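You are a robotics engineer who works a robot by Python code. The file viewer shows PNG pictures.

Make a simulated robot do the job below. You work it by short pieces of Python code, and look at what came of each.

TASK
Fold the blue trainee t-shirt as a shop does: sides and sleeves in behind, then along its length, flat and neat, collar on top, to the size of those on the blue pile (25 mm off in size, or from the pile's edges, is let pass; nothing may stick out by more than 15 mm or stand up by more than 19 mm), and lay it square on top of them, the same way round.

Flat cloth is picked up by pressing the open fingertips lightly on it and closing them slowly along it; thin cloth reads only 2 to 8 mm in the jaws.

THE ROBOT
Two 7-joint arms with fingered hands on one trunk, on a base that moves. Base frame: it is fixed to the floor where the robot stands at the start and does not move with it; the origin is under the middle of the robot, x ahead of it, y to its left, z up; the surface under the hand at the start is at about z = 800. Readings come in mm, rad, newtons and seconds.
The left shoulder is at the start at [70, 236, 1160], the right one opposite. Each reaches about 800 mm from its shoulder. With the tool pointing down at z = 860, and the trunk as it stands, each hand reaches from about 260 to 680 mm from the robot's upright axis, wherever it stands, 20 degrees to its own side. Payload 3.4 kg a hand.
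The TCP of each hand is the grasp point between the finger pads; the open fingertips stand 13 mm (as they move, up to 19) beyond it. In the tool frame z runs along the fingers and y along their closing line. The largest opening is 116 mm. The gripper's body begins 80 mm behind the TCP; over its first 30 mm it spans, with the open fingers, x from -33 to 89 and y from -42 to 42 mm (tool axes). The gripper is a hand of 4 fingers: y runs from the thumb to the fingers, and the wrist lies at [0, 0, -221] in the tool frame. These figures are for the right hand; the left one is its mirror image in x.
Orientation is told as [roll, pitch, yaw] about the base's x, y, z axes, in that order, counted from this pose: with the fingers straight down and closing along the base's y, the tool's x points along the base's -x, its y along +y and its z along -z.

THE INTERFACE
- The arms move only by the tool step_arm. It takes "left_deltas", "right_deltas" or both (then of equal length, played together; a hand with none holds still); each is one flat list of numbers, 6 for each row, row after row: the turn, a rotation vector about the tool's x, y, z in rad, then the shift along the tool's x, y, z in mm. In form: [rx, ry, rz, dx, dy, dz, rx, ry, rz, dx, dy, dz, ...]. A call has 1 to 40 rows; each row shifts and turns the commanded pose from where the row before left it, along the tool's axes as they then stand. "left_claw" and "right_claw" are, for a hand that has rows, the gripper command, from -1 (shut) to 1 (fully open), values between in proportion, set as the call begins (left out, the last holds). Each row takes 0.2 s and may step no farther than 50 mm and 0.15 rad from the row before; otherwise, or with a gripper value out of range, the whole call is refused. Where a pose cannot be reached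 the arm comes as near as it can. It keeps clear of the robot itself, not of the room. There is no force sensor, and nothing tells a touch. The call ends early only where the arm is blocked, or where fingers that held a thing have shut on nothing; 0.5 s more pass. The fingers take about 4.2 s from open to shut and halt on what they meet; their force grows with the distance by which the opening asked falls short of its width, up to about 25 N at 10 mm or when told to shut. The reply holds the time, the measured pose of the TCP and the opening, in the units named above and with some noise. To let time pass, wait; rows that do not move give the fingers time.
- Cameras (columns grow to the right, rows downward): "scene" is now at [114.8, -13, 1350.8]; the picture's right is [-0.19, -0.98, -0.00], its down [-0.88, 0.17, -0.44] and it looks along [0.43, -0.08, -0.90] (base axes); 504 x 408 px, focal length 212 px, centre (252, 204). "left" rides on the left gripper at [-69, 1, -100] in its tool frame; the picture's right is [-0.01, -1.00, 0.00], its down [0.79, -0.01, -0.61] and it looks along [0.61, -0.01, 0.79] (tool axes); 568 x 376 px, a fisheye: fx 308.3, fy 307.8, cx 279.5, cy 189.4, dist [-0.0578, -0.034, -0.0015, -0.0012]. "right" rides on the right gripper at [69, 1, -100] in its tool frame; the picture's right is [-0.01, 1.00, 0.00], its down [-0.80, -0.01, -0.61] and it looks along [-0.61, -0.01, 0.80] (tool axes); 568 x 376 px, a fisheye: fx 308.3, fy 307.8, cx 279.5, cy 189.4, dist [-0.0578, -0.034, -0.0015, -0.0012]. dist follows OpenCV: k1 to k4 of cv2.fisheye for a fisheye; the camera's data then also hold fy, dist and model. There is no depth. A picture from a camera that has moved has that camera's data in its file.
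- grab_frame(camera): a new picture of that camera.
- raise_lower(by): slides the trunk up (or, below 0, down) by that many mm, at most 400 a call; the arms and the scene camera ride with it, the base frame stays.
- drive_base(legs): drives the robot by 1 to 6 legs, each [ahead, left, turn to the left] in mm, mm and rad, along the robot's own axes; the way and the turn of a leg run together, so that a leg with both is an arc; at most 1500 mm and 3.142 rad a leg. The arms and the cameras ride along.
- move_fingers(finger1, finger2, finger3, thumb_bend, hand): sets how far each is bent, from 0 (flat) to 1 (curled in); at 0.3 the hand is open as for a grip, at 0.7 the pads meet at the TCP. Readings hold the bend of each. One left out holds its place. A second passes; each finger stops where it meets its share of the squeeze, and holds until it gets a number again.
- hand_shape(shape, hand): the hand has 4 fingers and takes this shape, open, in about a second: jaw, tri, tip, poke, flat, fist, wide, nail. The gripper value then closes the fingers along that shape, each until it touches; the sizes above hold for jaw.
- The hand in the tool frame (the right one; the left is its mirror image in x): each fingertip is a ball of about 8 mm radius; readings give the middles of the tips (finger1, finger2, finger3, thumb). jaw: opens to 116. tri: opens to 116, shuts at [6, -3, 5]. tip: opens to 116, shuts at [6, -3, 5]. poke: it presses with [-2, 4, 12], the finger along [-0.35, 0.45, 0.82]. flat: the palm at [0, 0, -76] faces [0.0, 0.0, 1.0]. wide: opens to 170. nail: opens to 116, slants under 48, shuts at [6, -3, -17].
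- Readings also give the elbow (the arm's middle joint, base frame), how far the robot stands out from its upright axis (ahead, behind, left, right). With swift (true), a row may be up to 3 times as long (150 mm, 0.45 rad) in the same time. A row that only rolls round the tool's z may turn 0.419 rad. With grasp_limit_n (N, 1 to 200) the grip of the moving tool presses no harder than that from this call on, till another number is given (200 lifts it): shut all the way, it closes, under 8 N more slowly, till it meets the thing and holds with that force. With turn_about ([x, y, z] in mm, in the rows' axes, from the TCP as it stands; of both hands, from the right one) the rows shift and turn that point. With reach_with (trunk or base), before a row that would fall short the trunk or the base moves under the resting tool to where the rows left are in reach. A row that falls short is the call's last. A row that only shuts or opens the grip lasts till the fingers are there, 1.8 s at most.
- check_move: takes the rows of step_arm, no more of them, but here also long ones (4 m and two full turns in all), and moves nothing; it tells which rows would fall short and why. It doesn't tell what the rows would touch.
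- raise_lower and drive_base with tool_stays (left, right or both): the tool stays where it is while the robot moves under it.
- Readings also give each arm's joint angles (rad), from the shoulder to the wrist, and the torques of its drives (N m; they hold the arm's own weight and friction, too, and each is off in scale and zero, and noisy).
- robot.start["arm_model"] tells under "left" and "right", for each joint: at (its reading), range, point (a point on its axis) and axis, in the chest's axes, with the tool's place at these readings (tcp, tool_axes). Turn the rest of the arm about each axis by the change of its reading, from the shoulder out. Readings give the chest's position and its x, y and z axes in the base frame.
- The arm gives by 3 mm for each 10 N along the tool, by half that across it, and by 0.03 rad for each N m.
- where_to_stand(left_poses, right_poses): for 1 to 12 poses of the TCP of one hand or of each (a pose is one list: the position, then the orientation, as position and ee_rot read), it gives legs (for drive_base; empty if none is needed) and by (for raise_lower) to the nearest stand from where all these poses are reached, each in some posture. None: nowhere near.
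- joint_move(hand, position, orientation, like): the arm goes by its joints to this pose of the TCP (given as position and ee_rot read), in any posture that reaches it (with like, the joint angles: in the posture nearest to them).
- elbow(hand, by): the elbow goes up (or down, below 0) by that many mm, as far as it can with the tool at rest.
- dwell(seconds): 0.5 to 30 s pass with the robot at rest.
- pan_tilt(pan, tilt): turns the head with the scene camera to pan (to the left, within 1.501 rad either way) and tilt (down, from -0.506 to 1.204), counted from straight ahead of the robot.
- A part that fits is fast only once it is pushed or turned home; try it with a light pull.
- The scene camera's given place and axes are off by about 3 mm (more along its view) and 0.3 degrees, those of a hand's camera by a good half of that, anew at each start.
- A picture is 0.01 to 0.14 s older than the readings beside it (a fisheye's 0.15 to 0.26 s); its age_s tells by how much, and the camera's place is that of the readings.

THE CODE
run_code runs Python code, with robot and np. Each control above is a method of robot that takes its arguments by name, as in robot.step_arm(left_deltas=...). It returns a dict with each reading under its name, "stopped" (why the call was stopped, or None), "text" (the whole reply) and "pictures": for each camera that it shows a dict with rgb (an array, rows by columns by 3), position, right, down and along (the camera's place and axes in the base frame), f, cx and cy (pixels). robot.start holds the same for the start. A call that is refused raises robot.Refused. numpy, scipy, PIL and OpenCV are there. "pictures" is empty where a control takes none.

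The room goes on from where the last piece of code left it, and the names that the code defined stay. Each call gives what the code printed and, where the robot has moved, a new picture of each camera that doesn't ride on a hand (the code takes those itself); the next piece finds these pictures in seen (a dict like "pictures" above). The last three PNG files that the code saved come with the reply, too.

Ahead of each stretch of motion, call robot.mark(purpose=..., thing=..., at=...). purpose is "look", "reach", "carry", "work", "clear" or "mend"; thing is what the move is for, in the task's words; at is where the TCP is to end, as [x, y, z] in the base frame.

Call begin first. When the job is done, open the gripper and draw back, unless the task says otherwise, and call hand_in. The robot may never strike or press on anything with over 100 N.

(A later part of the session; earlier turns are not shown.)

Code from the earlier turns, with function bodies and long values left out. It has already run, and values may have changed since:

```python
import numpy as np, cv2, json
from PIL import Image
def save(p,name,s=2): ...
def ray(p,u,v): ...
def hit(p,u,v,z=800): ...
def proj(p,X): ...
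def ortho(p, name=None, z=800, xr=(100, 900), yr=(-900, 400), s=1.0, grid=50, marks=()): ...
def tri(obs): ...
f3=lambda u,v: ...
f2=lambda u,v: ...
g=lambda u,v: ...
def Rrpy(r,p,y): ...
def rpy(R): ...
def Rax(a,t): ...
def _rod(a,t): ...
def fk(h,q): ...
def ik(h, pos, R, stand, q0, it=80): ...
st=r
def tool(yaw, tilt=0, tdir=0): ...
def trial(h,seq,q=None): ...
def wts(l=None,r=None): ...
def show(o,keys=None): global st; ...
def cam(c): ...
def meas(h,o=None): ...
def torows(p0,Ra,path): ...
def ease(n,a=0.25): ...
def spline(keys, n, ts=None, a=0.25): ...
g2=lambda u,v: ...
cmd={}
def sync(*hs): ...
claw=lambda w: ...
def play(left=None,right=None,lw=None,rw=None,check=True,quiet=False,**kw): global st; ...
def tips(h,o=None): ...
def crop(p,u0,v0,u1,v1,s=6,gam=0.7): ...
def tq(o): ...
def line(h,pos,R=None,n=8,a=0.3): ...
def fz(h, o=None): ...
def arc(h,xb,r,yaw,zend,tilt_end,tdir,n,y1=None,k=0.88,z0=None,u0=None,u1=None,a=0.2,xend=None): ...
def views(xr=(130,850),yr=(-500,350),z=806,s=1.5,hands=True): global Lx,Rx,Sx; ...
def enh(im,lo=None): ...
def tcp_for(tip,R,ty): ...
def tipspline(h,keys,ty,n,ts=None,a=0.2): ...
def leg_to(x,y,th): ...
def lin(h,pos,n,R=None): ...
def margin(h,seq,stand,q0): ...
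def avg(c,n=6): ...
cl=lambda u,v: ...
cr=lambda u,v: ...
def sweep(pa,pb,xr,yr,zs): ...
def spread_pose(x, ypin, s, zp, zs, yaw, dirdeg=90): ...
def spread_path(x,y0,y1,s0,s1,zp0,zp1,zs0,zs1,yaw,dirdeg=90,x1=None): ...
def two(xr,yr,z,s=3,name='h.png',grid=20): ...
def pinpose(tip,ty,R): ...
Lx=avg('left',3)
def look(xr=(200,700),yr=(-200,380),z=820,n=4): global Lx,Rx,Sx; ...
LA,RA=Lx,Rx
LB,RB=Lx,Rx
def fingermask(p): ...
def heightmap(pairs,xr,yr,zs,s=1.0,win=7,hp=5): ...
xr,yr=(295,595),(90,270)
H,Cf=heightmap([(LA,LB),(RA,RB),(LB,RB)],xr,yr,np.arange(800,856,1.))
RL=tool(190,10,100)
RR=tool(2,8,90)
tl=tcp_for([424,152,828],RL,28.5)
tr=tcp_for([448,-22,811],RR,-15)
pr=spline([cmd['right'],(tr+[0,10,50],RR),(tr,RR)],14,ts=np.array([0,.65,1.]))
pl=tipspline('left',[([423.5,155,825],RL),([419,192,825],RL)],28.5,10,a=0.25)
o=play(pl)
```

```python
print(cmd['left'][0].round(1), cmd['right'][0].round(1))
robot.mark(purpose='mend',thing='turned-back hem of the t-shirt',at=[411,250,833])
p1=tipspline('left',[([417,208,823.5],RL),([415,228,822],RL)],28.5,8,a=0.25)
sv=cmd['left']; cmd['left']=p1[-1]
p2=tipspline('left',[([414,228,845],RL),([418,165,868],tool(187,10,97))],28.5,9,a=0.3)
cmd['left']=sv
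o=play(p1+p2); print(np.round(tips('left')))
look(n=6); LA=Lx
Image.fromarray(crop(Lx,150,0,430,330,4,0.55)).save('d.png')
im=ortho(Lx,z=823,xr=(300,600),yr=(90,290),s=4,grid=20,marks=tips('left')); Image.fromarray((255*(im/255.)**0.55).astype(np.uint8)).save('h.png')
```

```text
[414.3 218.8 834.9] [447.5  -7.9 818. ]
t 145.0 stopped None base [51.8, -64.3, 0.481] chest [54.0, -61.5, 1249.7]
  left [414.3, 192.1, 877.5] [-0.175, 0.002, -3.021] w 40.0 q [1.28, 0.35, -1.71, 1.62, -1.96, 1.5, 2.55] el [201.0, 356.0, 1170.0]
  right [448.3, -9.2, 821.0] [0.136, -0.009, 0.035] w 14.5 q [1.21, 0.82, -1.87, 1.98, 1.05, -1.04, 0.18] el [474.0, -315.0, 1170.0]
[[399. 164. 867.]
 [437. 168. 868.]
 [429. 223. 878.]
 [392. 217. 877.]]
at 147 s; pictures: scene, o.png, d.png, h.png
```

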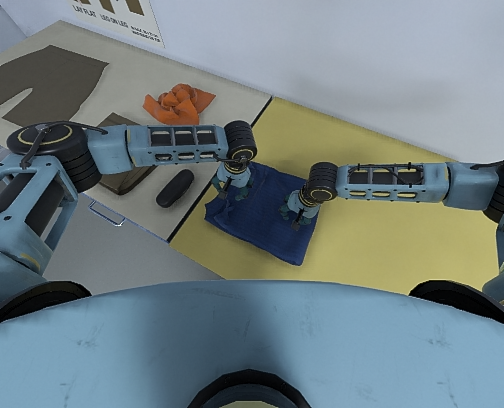

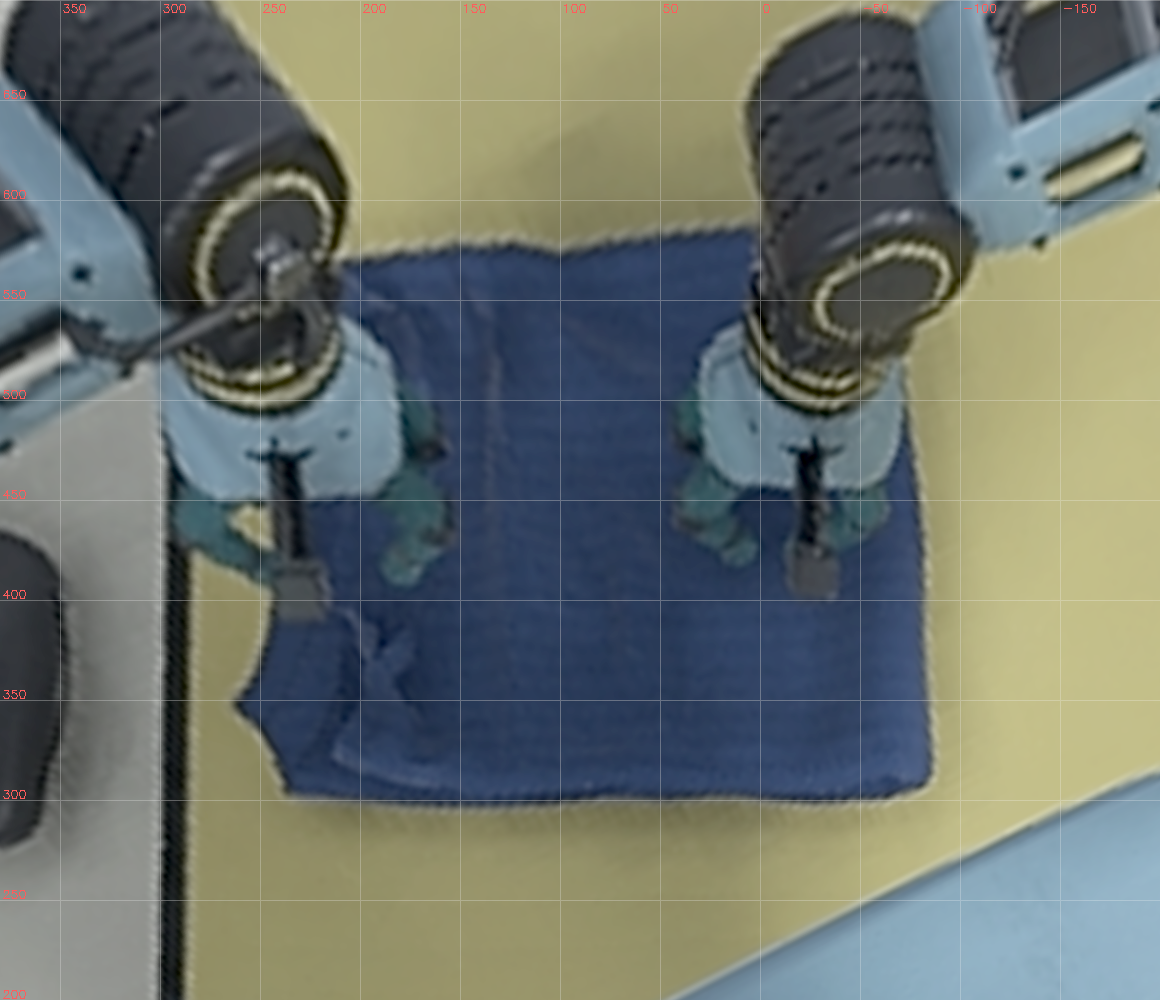

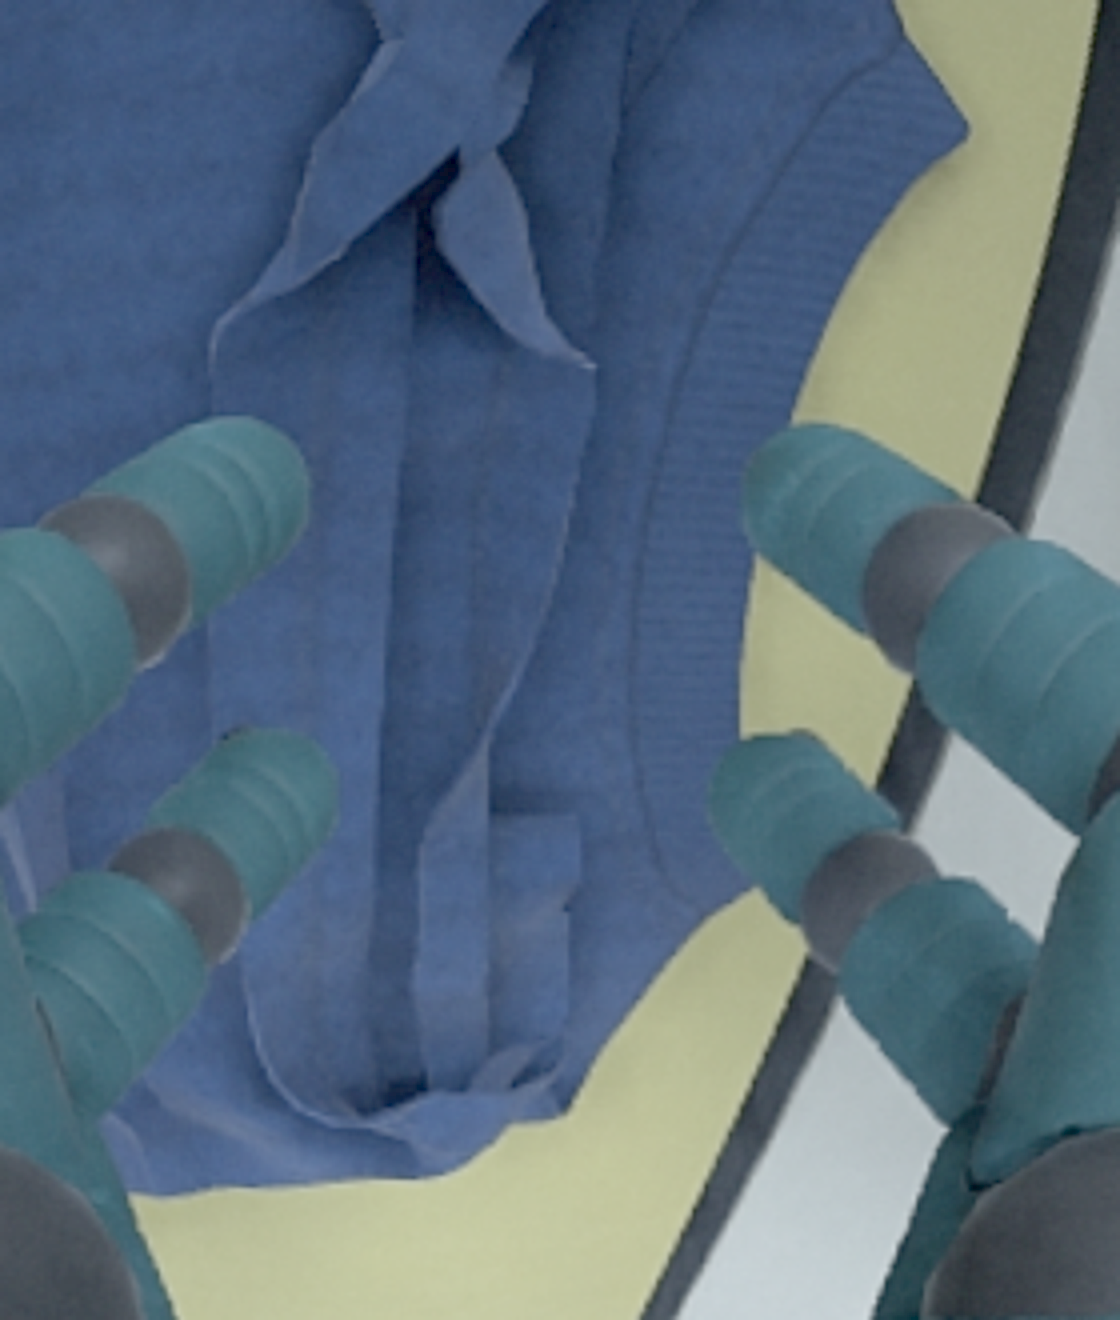

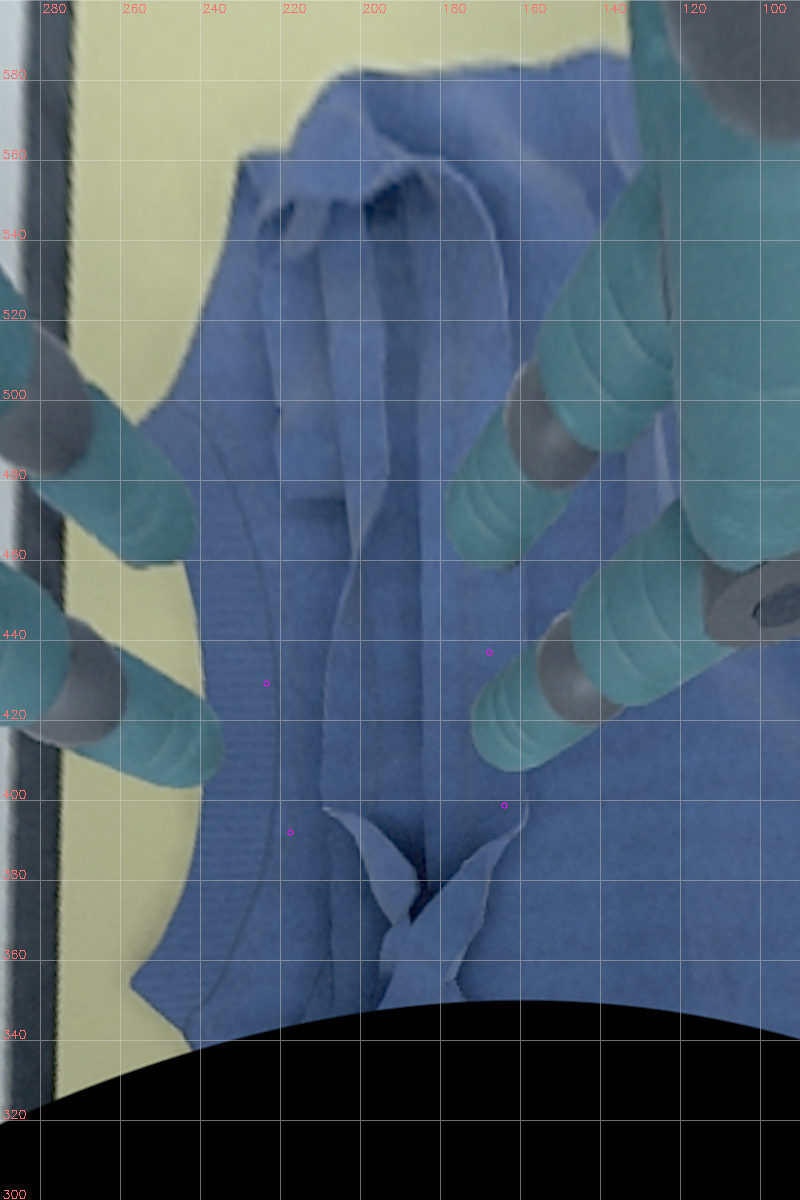

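```python
def chain(h,ty,segs):
    sv=cmd[h]; out=[]
    for keys,n,a in segs:
        p=tipspline(h,keys,ty,n,a=a); out+=p; cmd[h]=p[-1]
    cmd[h]=sv; return out
R1_=tool(183,10,93); R2_=tool(190,10,100)
pl=chain('left',28.5,[([([394,149,845],R1_),([393,149,825],R1_)],7,0.35),([([388,185,825],R1_),([376,226,824],R2_)],15,0.2),([([375,228,848],R2_),([450,170,872],tool(182,10,92))],11,0.3)])
o=play(pl); print(np.round(tips('left')))
look(n=6); LB=Lx
Image.fromarray(crop(Lx,150,0,430,330,4,0.55)).save('d.png')
im=ortho(Lx,z=823,xr=(300,600),yr=(90,290),s=4,grid=20,marks=tips('left')); Image.fromarray((255*(im/255.)**0.55).astype(np.uint8)).save('h.png')
```

```text
t 154.7 stopped None base [51.8, -64.3, 0.481] chest [54.1, -61.6, 1249.7]
  left [449.1, 196.5, 882.2] [-0.171, 0.002, -3.108] w 40.2 q [1.3, 0.28, -1.69, 1.47, -1.94, 1.47, 2.38] el [215.0, 341.0, 1174.0]
  right [448.2, -9.3, 821.0] [0.136, -0.009, 0.035] w 13.6 q [1.21, 0.82, -1.87, 1.98, 1.05, -1.04, 0.18] el [474.0, -315.0, 1170.0]
[[432. 168. 872.]
 [470. 170. 873.]
 [467. 226. 883.]
 [429. 224. 882.]]
at 155 s; pictures: scene, o.png, d.png, h.png
```

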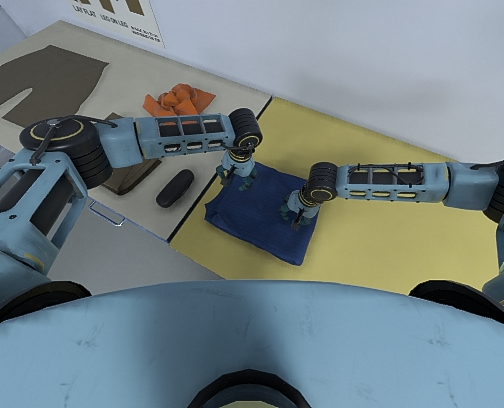

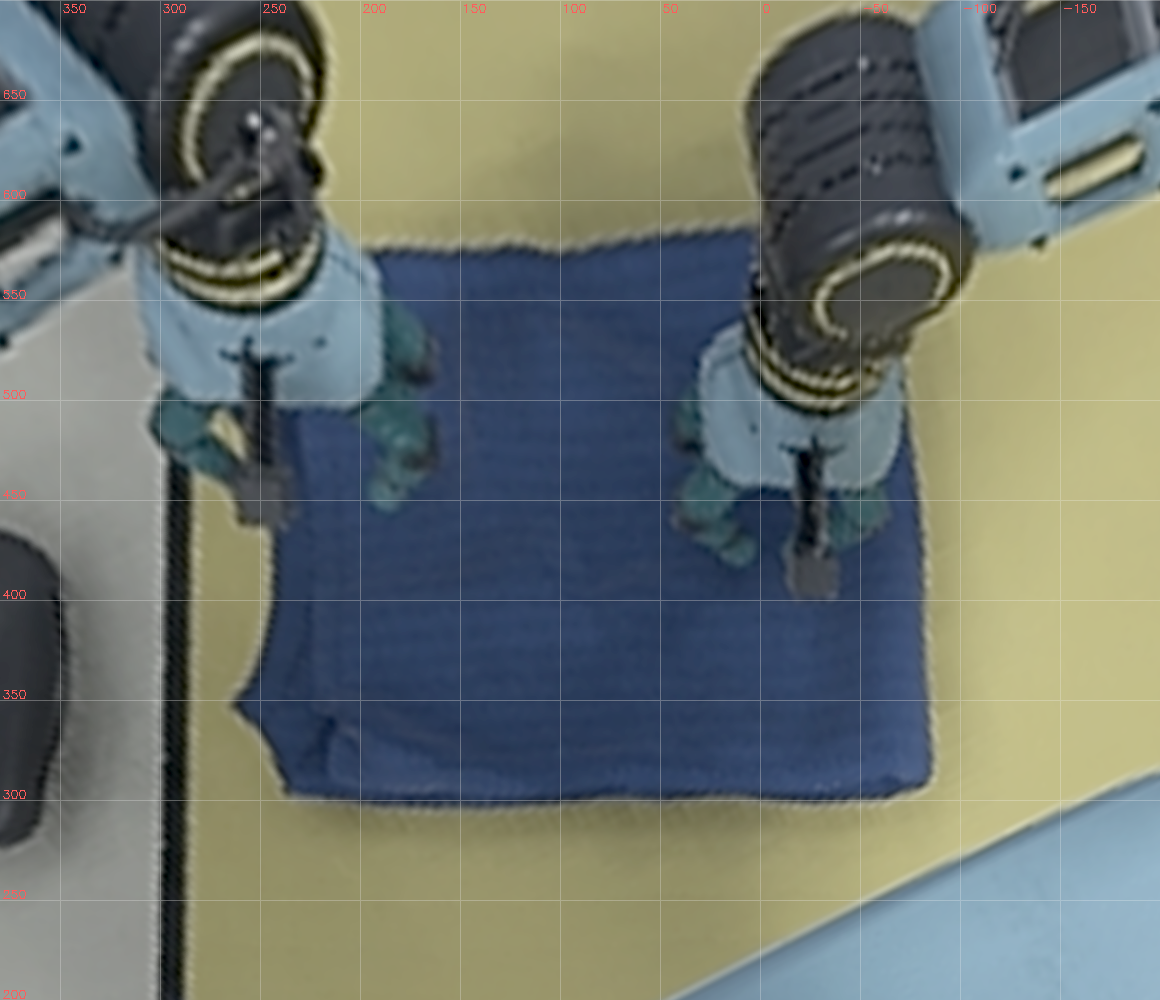

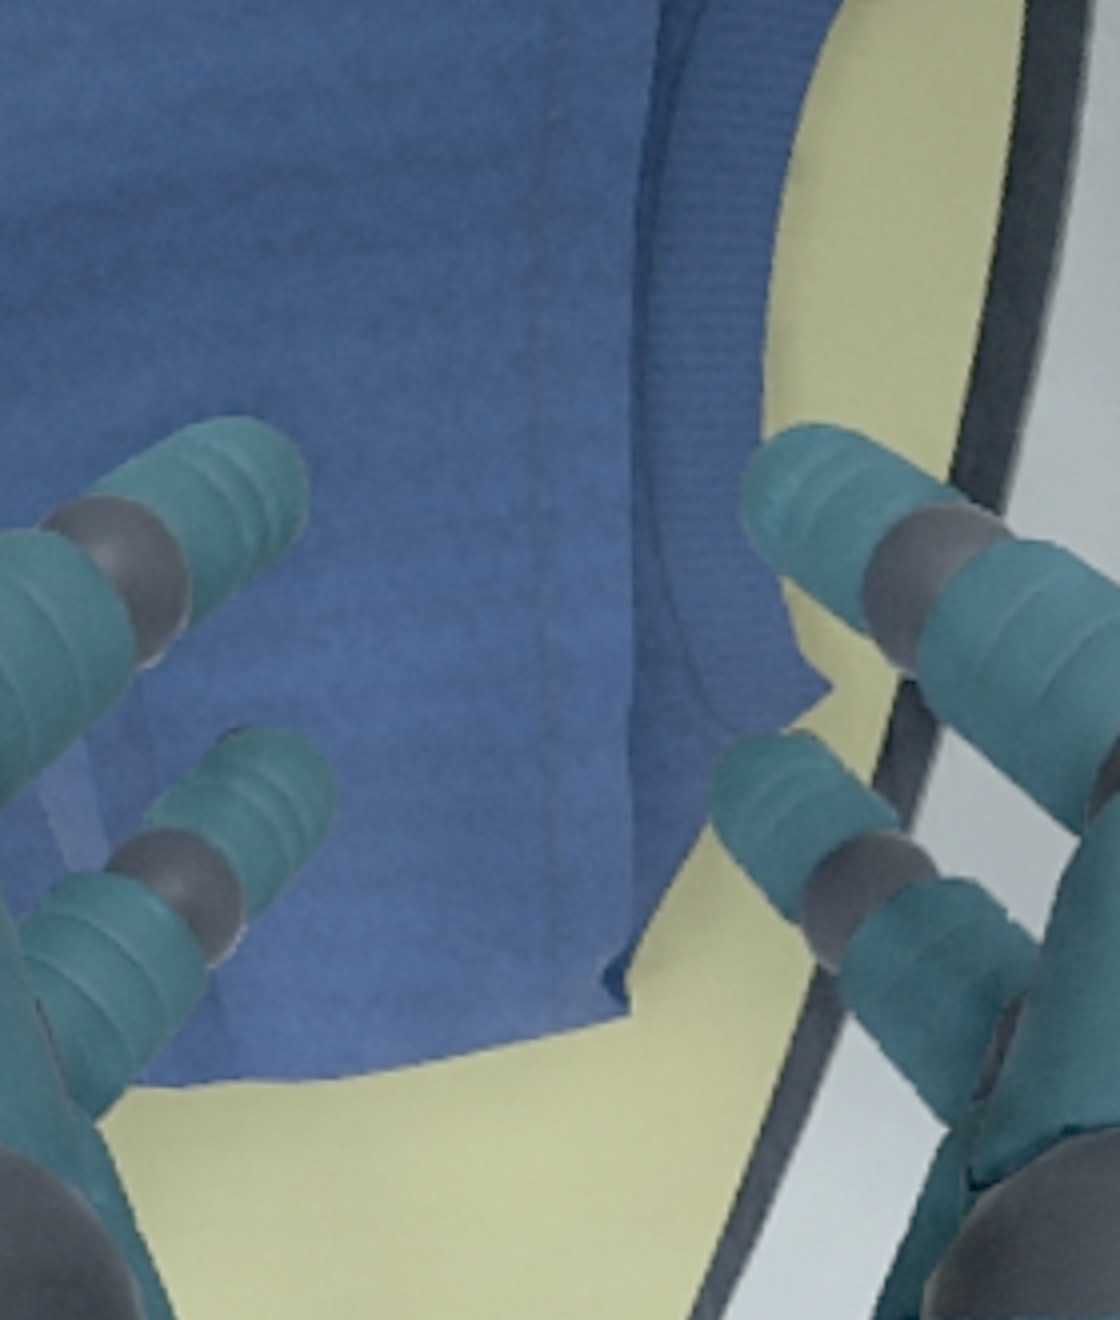

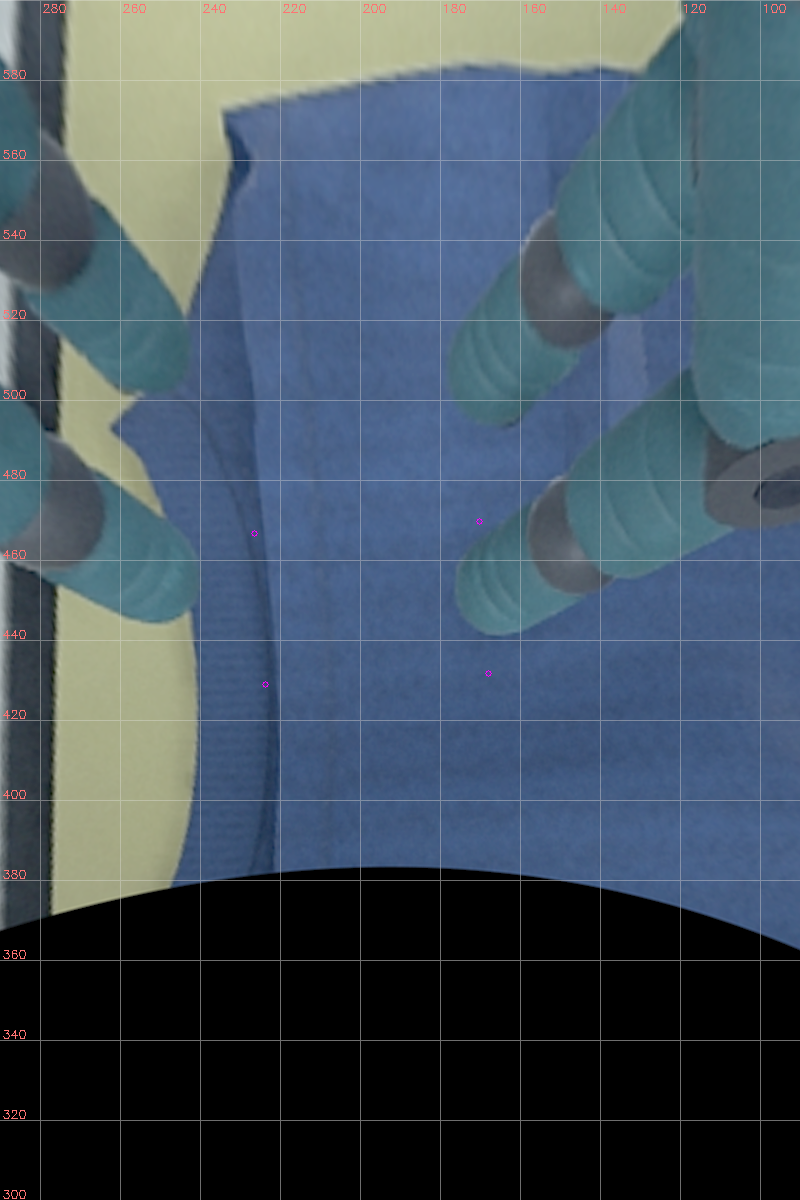

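```python
import inspect
show(st)
look((200,700),(-200,350),815,4)
```

```text
t 154.7 stopped None base [51.8, -64.3, 0.481] chest [54.1, -61.6, 1249.7]
  left [449.1, 196.5, 882.2] [-0.171, 0.002, -3.108] w 40.2 q [1.3, 0.28, -1.69, 1.47, -1.94, 1.47, 2.38] el [215.0, 341.0, 1174.0]
  right [448.2, -9.3, 821.0] [0.136, -0.009, 0.035] w 13.6 q [1.21, 0.82, -1.87, 1.98, 1.05, -1.04, 0.18] el [474.0, -315.0, 1170.0]
at 155 s; pictures: c.png, o.png
```

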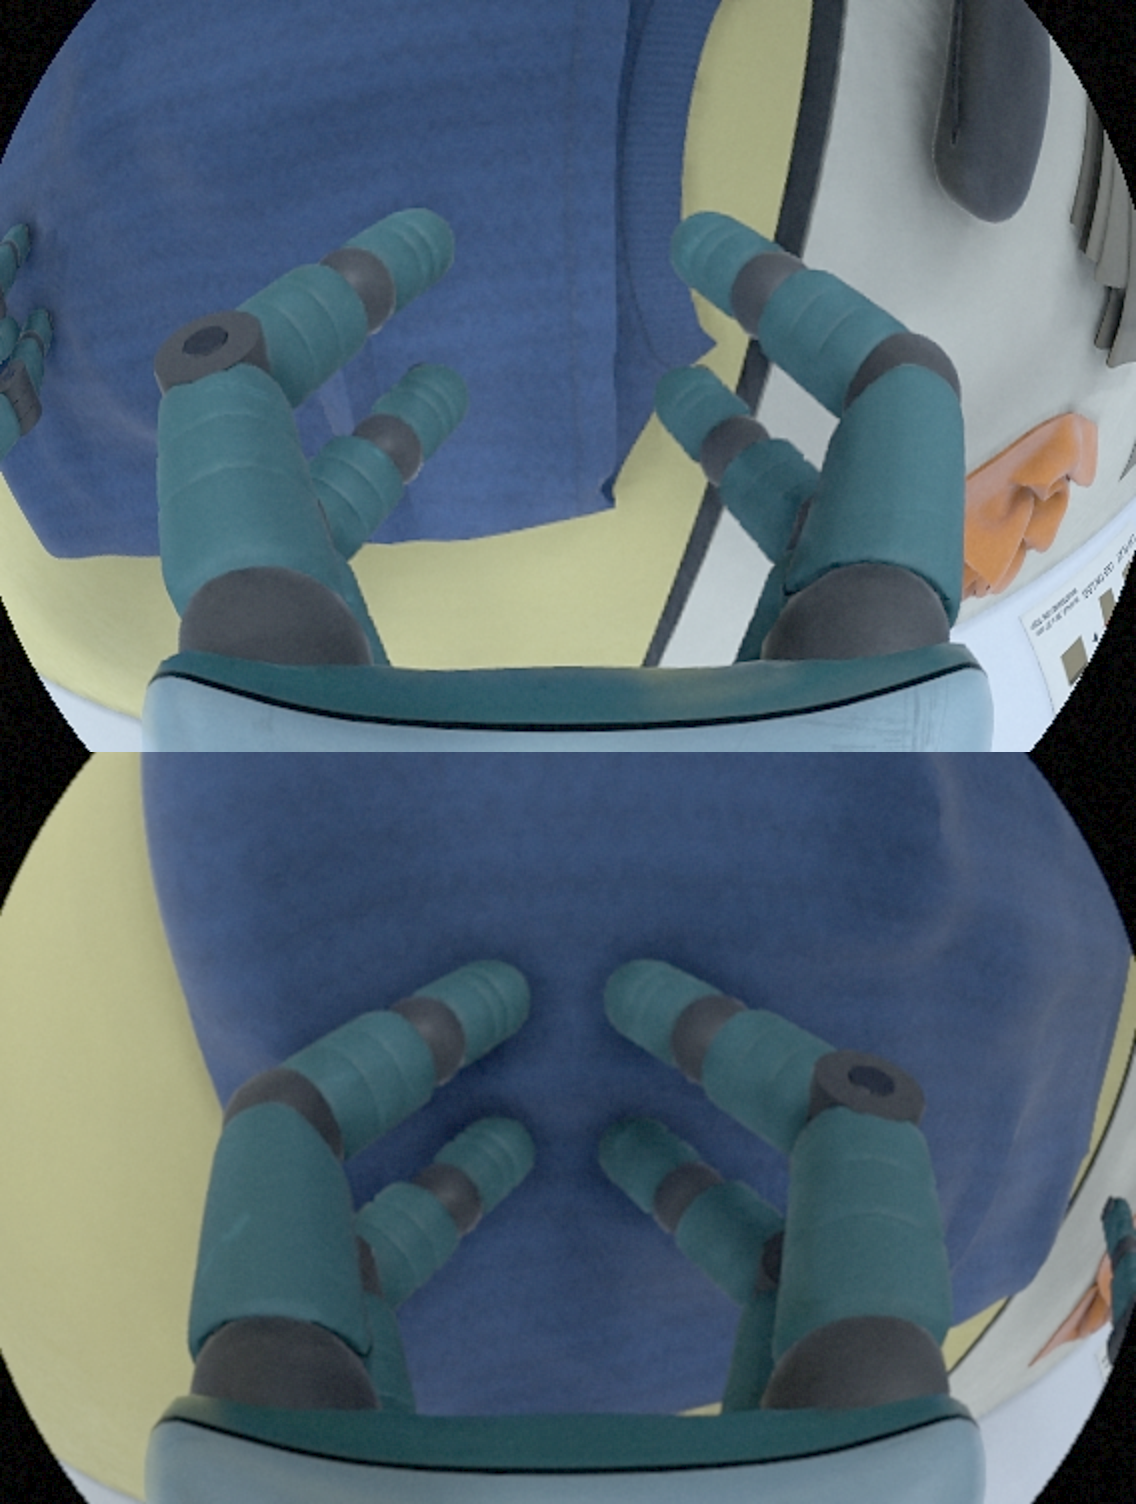

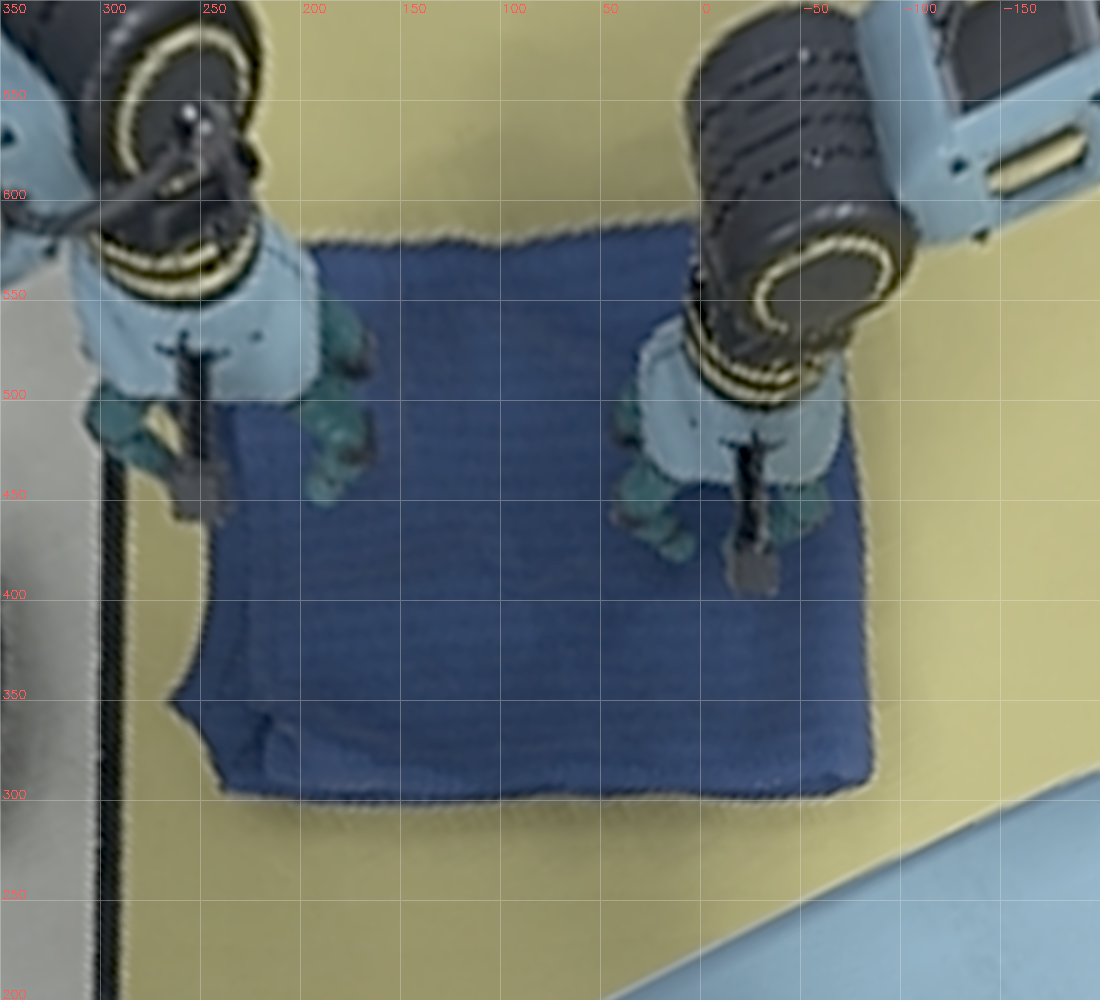

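```python
import os,glob,time
for f in sorted(glob.glob('*.png'),key=os.path.getmtime): print(f, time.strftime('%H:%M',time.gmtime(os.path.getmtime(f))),end='; ')
print()
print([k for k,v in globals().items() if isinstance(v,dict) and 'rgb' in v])
p0=robot.start['pictures']['scene']
ortho(p0,'o0.png',803,(100,950),(-650,350),1.2)
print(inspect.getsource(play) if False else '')
am=robot.start['arm_model']
for h in am: 
    print(h,[ (j['range']) for j in (am[h]['joints'] if 'joints' in am[h] else am[h])] if not isinstance(am[h],dict) or 'joints' in am[h] else am[h].keys())
```

```text
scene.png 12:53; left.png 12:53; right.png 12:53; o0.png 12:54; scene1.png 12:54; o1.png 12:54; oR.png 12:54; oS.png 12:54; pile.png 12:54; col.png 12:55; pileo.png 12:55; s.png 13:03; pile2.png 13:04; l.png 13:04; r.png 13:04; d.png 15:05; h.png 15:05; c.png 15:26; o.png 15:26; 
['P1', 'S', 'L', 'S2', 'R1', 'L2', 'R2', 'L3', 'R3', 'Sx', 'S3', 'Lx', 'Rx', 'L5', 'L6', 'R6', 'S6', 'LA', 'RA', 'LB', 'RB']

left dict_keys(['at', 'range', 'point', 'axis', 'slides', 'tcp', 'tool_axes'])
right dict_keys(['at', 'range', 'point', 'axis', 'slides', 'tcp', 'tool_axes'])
at 155 s; pictures: o0.png
```

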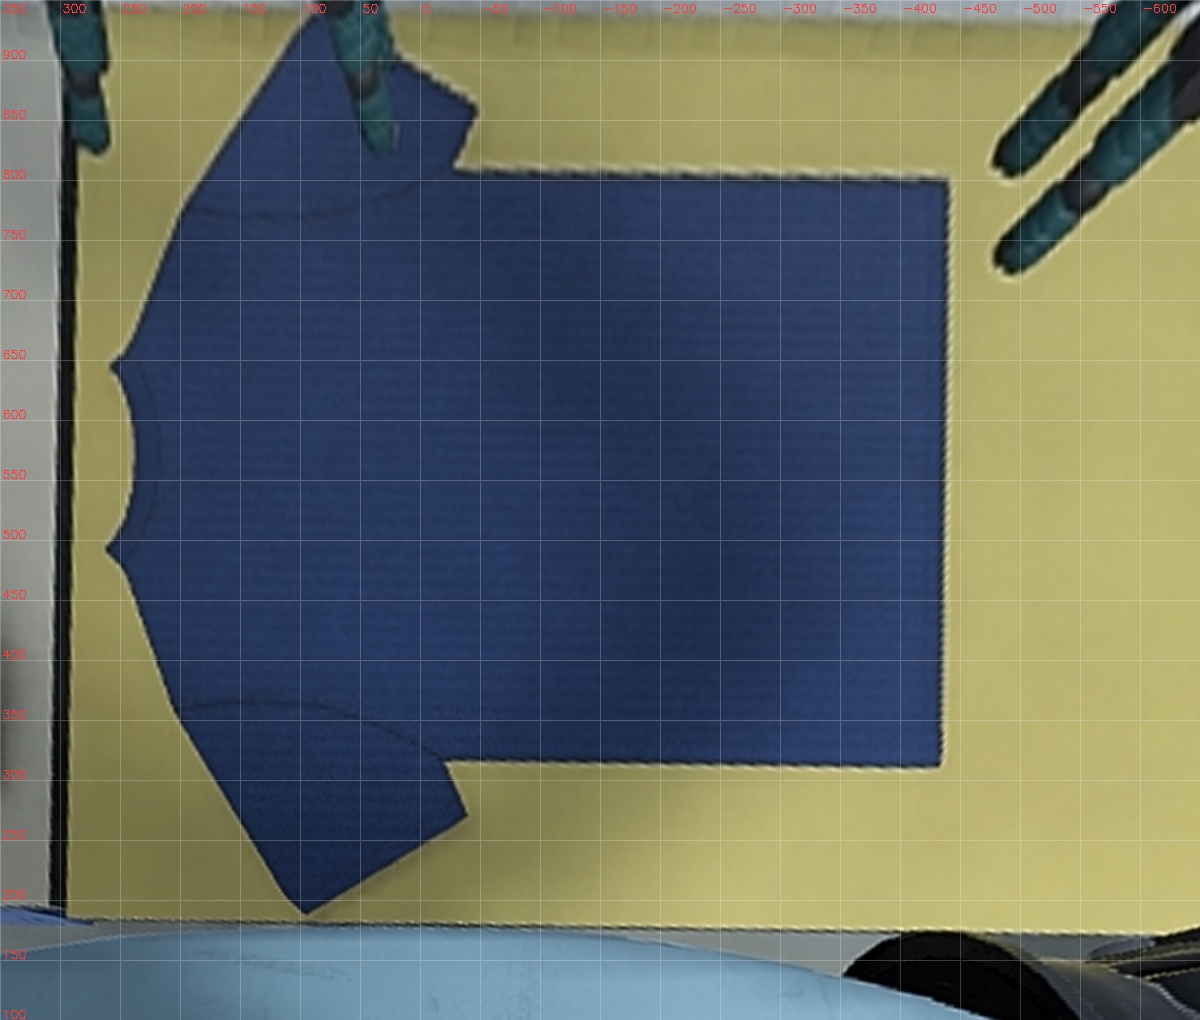

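```python
from PIL import Image
import cv2
LA_=avg('left',12); RA_=avg('right',12); SA_=avg('scene',12)
def enh(p,s=2.2):
    a=p['rgb'].astype(float)
    blue=(a[...,2]>a[...,0]+25)&(a[...,2]>a[...,1]+15)
    g=a.sum(2); lo,hi=np.percentile(g[blue],[1,99.5])
    o=np.clip((g-lo)/(hi-lo),0,1)*255
    out=np.where(blue[...,None],o[...,None],a*0.6).astype(np.uint8)
    return cv2.resize(out,None,fx=s,fy=s,interpolation=cv2.INTER_CUBIC)
Image.fromarray(enh(LA_)).save('l.png'); Image.fromarray(enh(RA_)).save('r.png')
e=enh(SA_,5); 
u,v=proj(SA_,np.array([440,90,815.]))
Image.fromarray(e[int(v*5)-450:int(v*5)+450,int(u*5)-550:int(u*5)+550]).save('s.png')
print(am['left']['range'],am['right']['range'],SA_['position'])
```

```text
[[-1.15192, 2.96706], [-0.40143, 2.56563], [-2.56563, 2.56563], [0.03491, 2.51327], [-2.86234, 2.86234], [-2.00713, 2.00713], [-3.00197, 3.00197]] [[-1.15192, 2.96706], [-0.40143, 2.56563], [-2.56563, 2.56563], [0.03491, 2.51327], [-2.86234, 2.86234], [-2.00713, 2.00713], [-3.00197, 3.00197]] [ 153.7  -10.2 1439.8]
at 155 s; pictures: l.png, r.png, s.png
```

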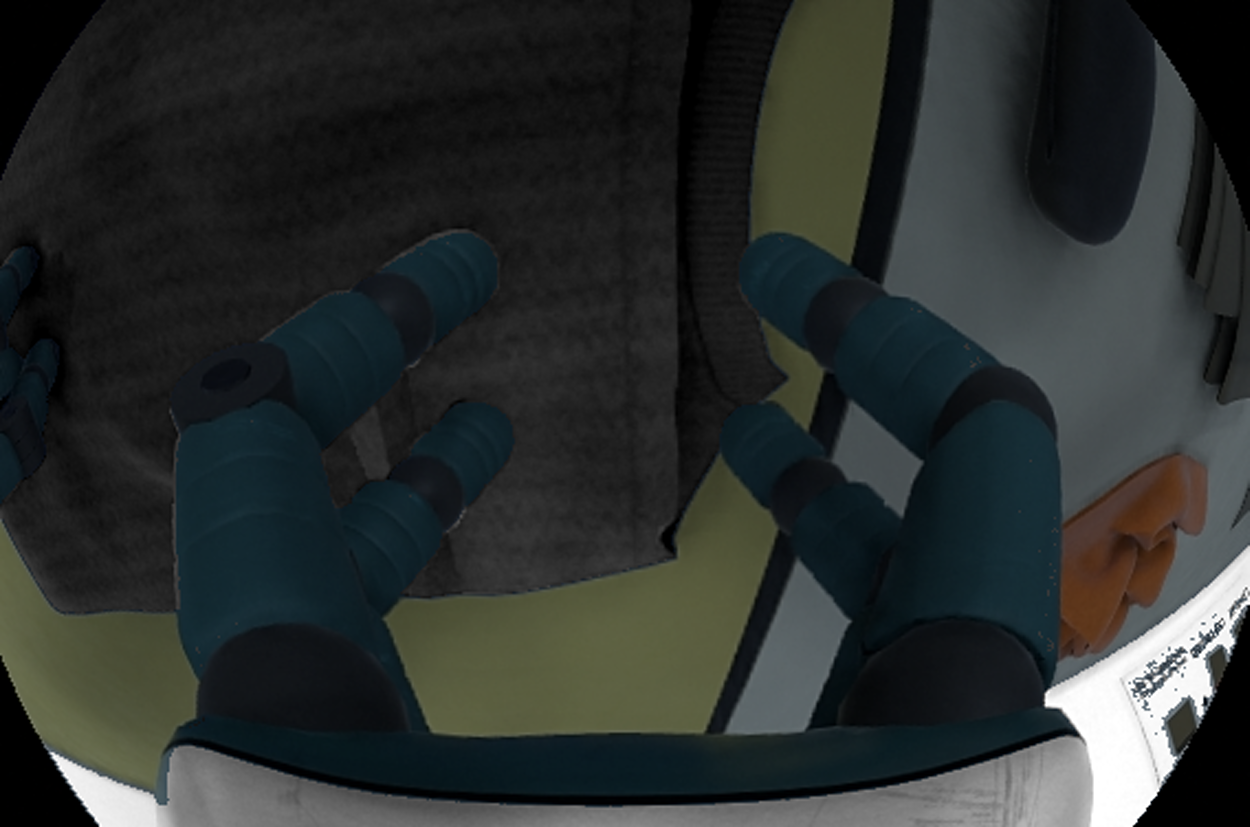

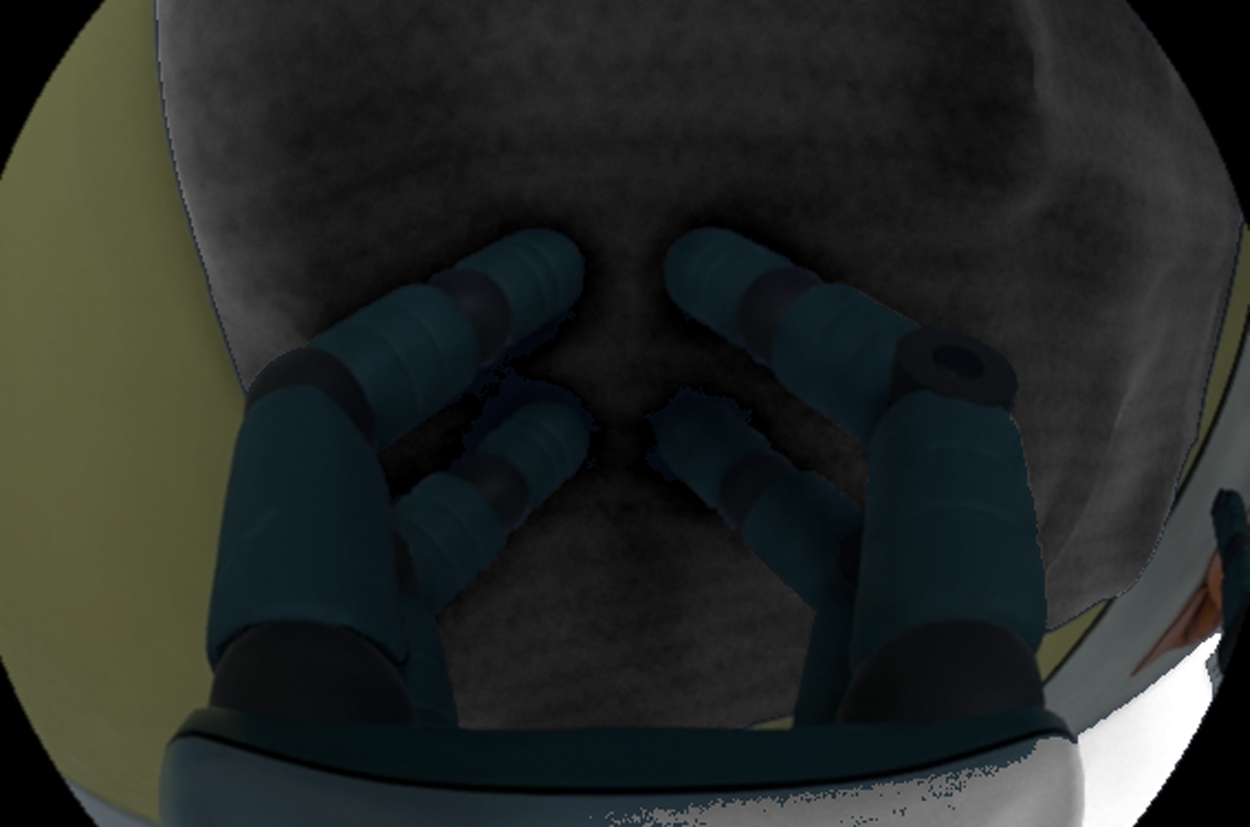

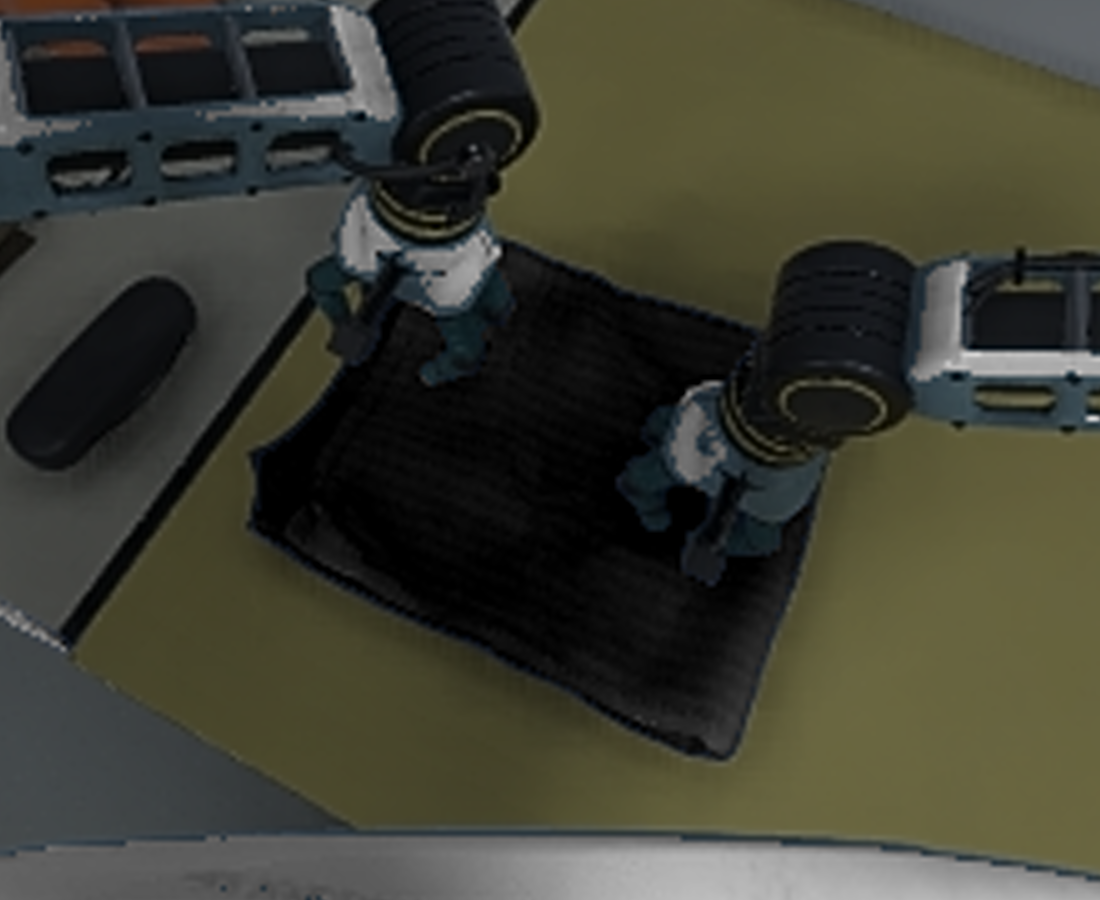

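View /tmp/pile2.png

```text
The path /tmp/pile2.png does not exist. Please provide a valid path.
```

```python
print(os.getcwd())
for k in ['P1', 'S', 'S2', 'S3','S6','R1','R2','R3','R6','RA','RB']:
    p=globals()[k]; 
    try: uv=proj(p,np.array([440,-935,848.]))
    except Exception as e: uv=None
    print(k,np.round(p['position']),np.round(p['along'],2),p['rgb'].shape,np.round(uv))
Image.open('pile2.png').save('a.png'); Image.open('pileo.png').save('b.png'); Image.open('pile.png').save('d.png')
```

```text
/workdir/runs/start0
P1 [ 100.  -53. 1358.] [ 0.35 -0.4  -0.84] (408, 504, 3) [328.  94.]
S [ 115.  -13. 1351.] [ 0.43 -0.08 -0.9 ] (408, 504, 3) [519. 133.]
S2 [  14. -262. 1441.] [ 0.43  0.   -0.9 ] (408, 504, 3) [450. 166.]
S3 [  12. -260. 1441.] [ 0.43 -0.   -0.9 ] (408, 504, 3) [450. 166.]
S6 [ 155.   -9. 1439.] [ 0.38  0.2  -0.9 ] (408, 504, 3) [691. 392.]
R1 [ 337. -341. 1040.] [-0.   -0.61 -0.8 ] (376, 568, 3) [333. 369.]
R2 [ 339. -338.  962.] [-0.01 -0.61 -0.79] (376, 568, 3) [337. 402.]
R3 [ 230. -339.  938.] [-0.01 -0.61 -0.79] (376, 568, 3) [392. 403.]
R6 [ 461.  185. 1040.] [ 0.61  0.1  -0.79] (376, 568, 3) [-1000. -1000.]
RA [470. 128. 977.] [ 0.61  0.17 -0.78] (376, 568, 3) [-1000. -1000.]
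RB [ 451.  180. 1000.] [ 0.6   0.1  -0.79] (376, 568, 3) [-1000. -1000.]
at 155 s; pictures: a.png, b.png, d.png
```

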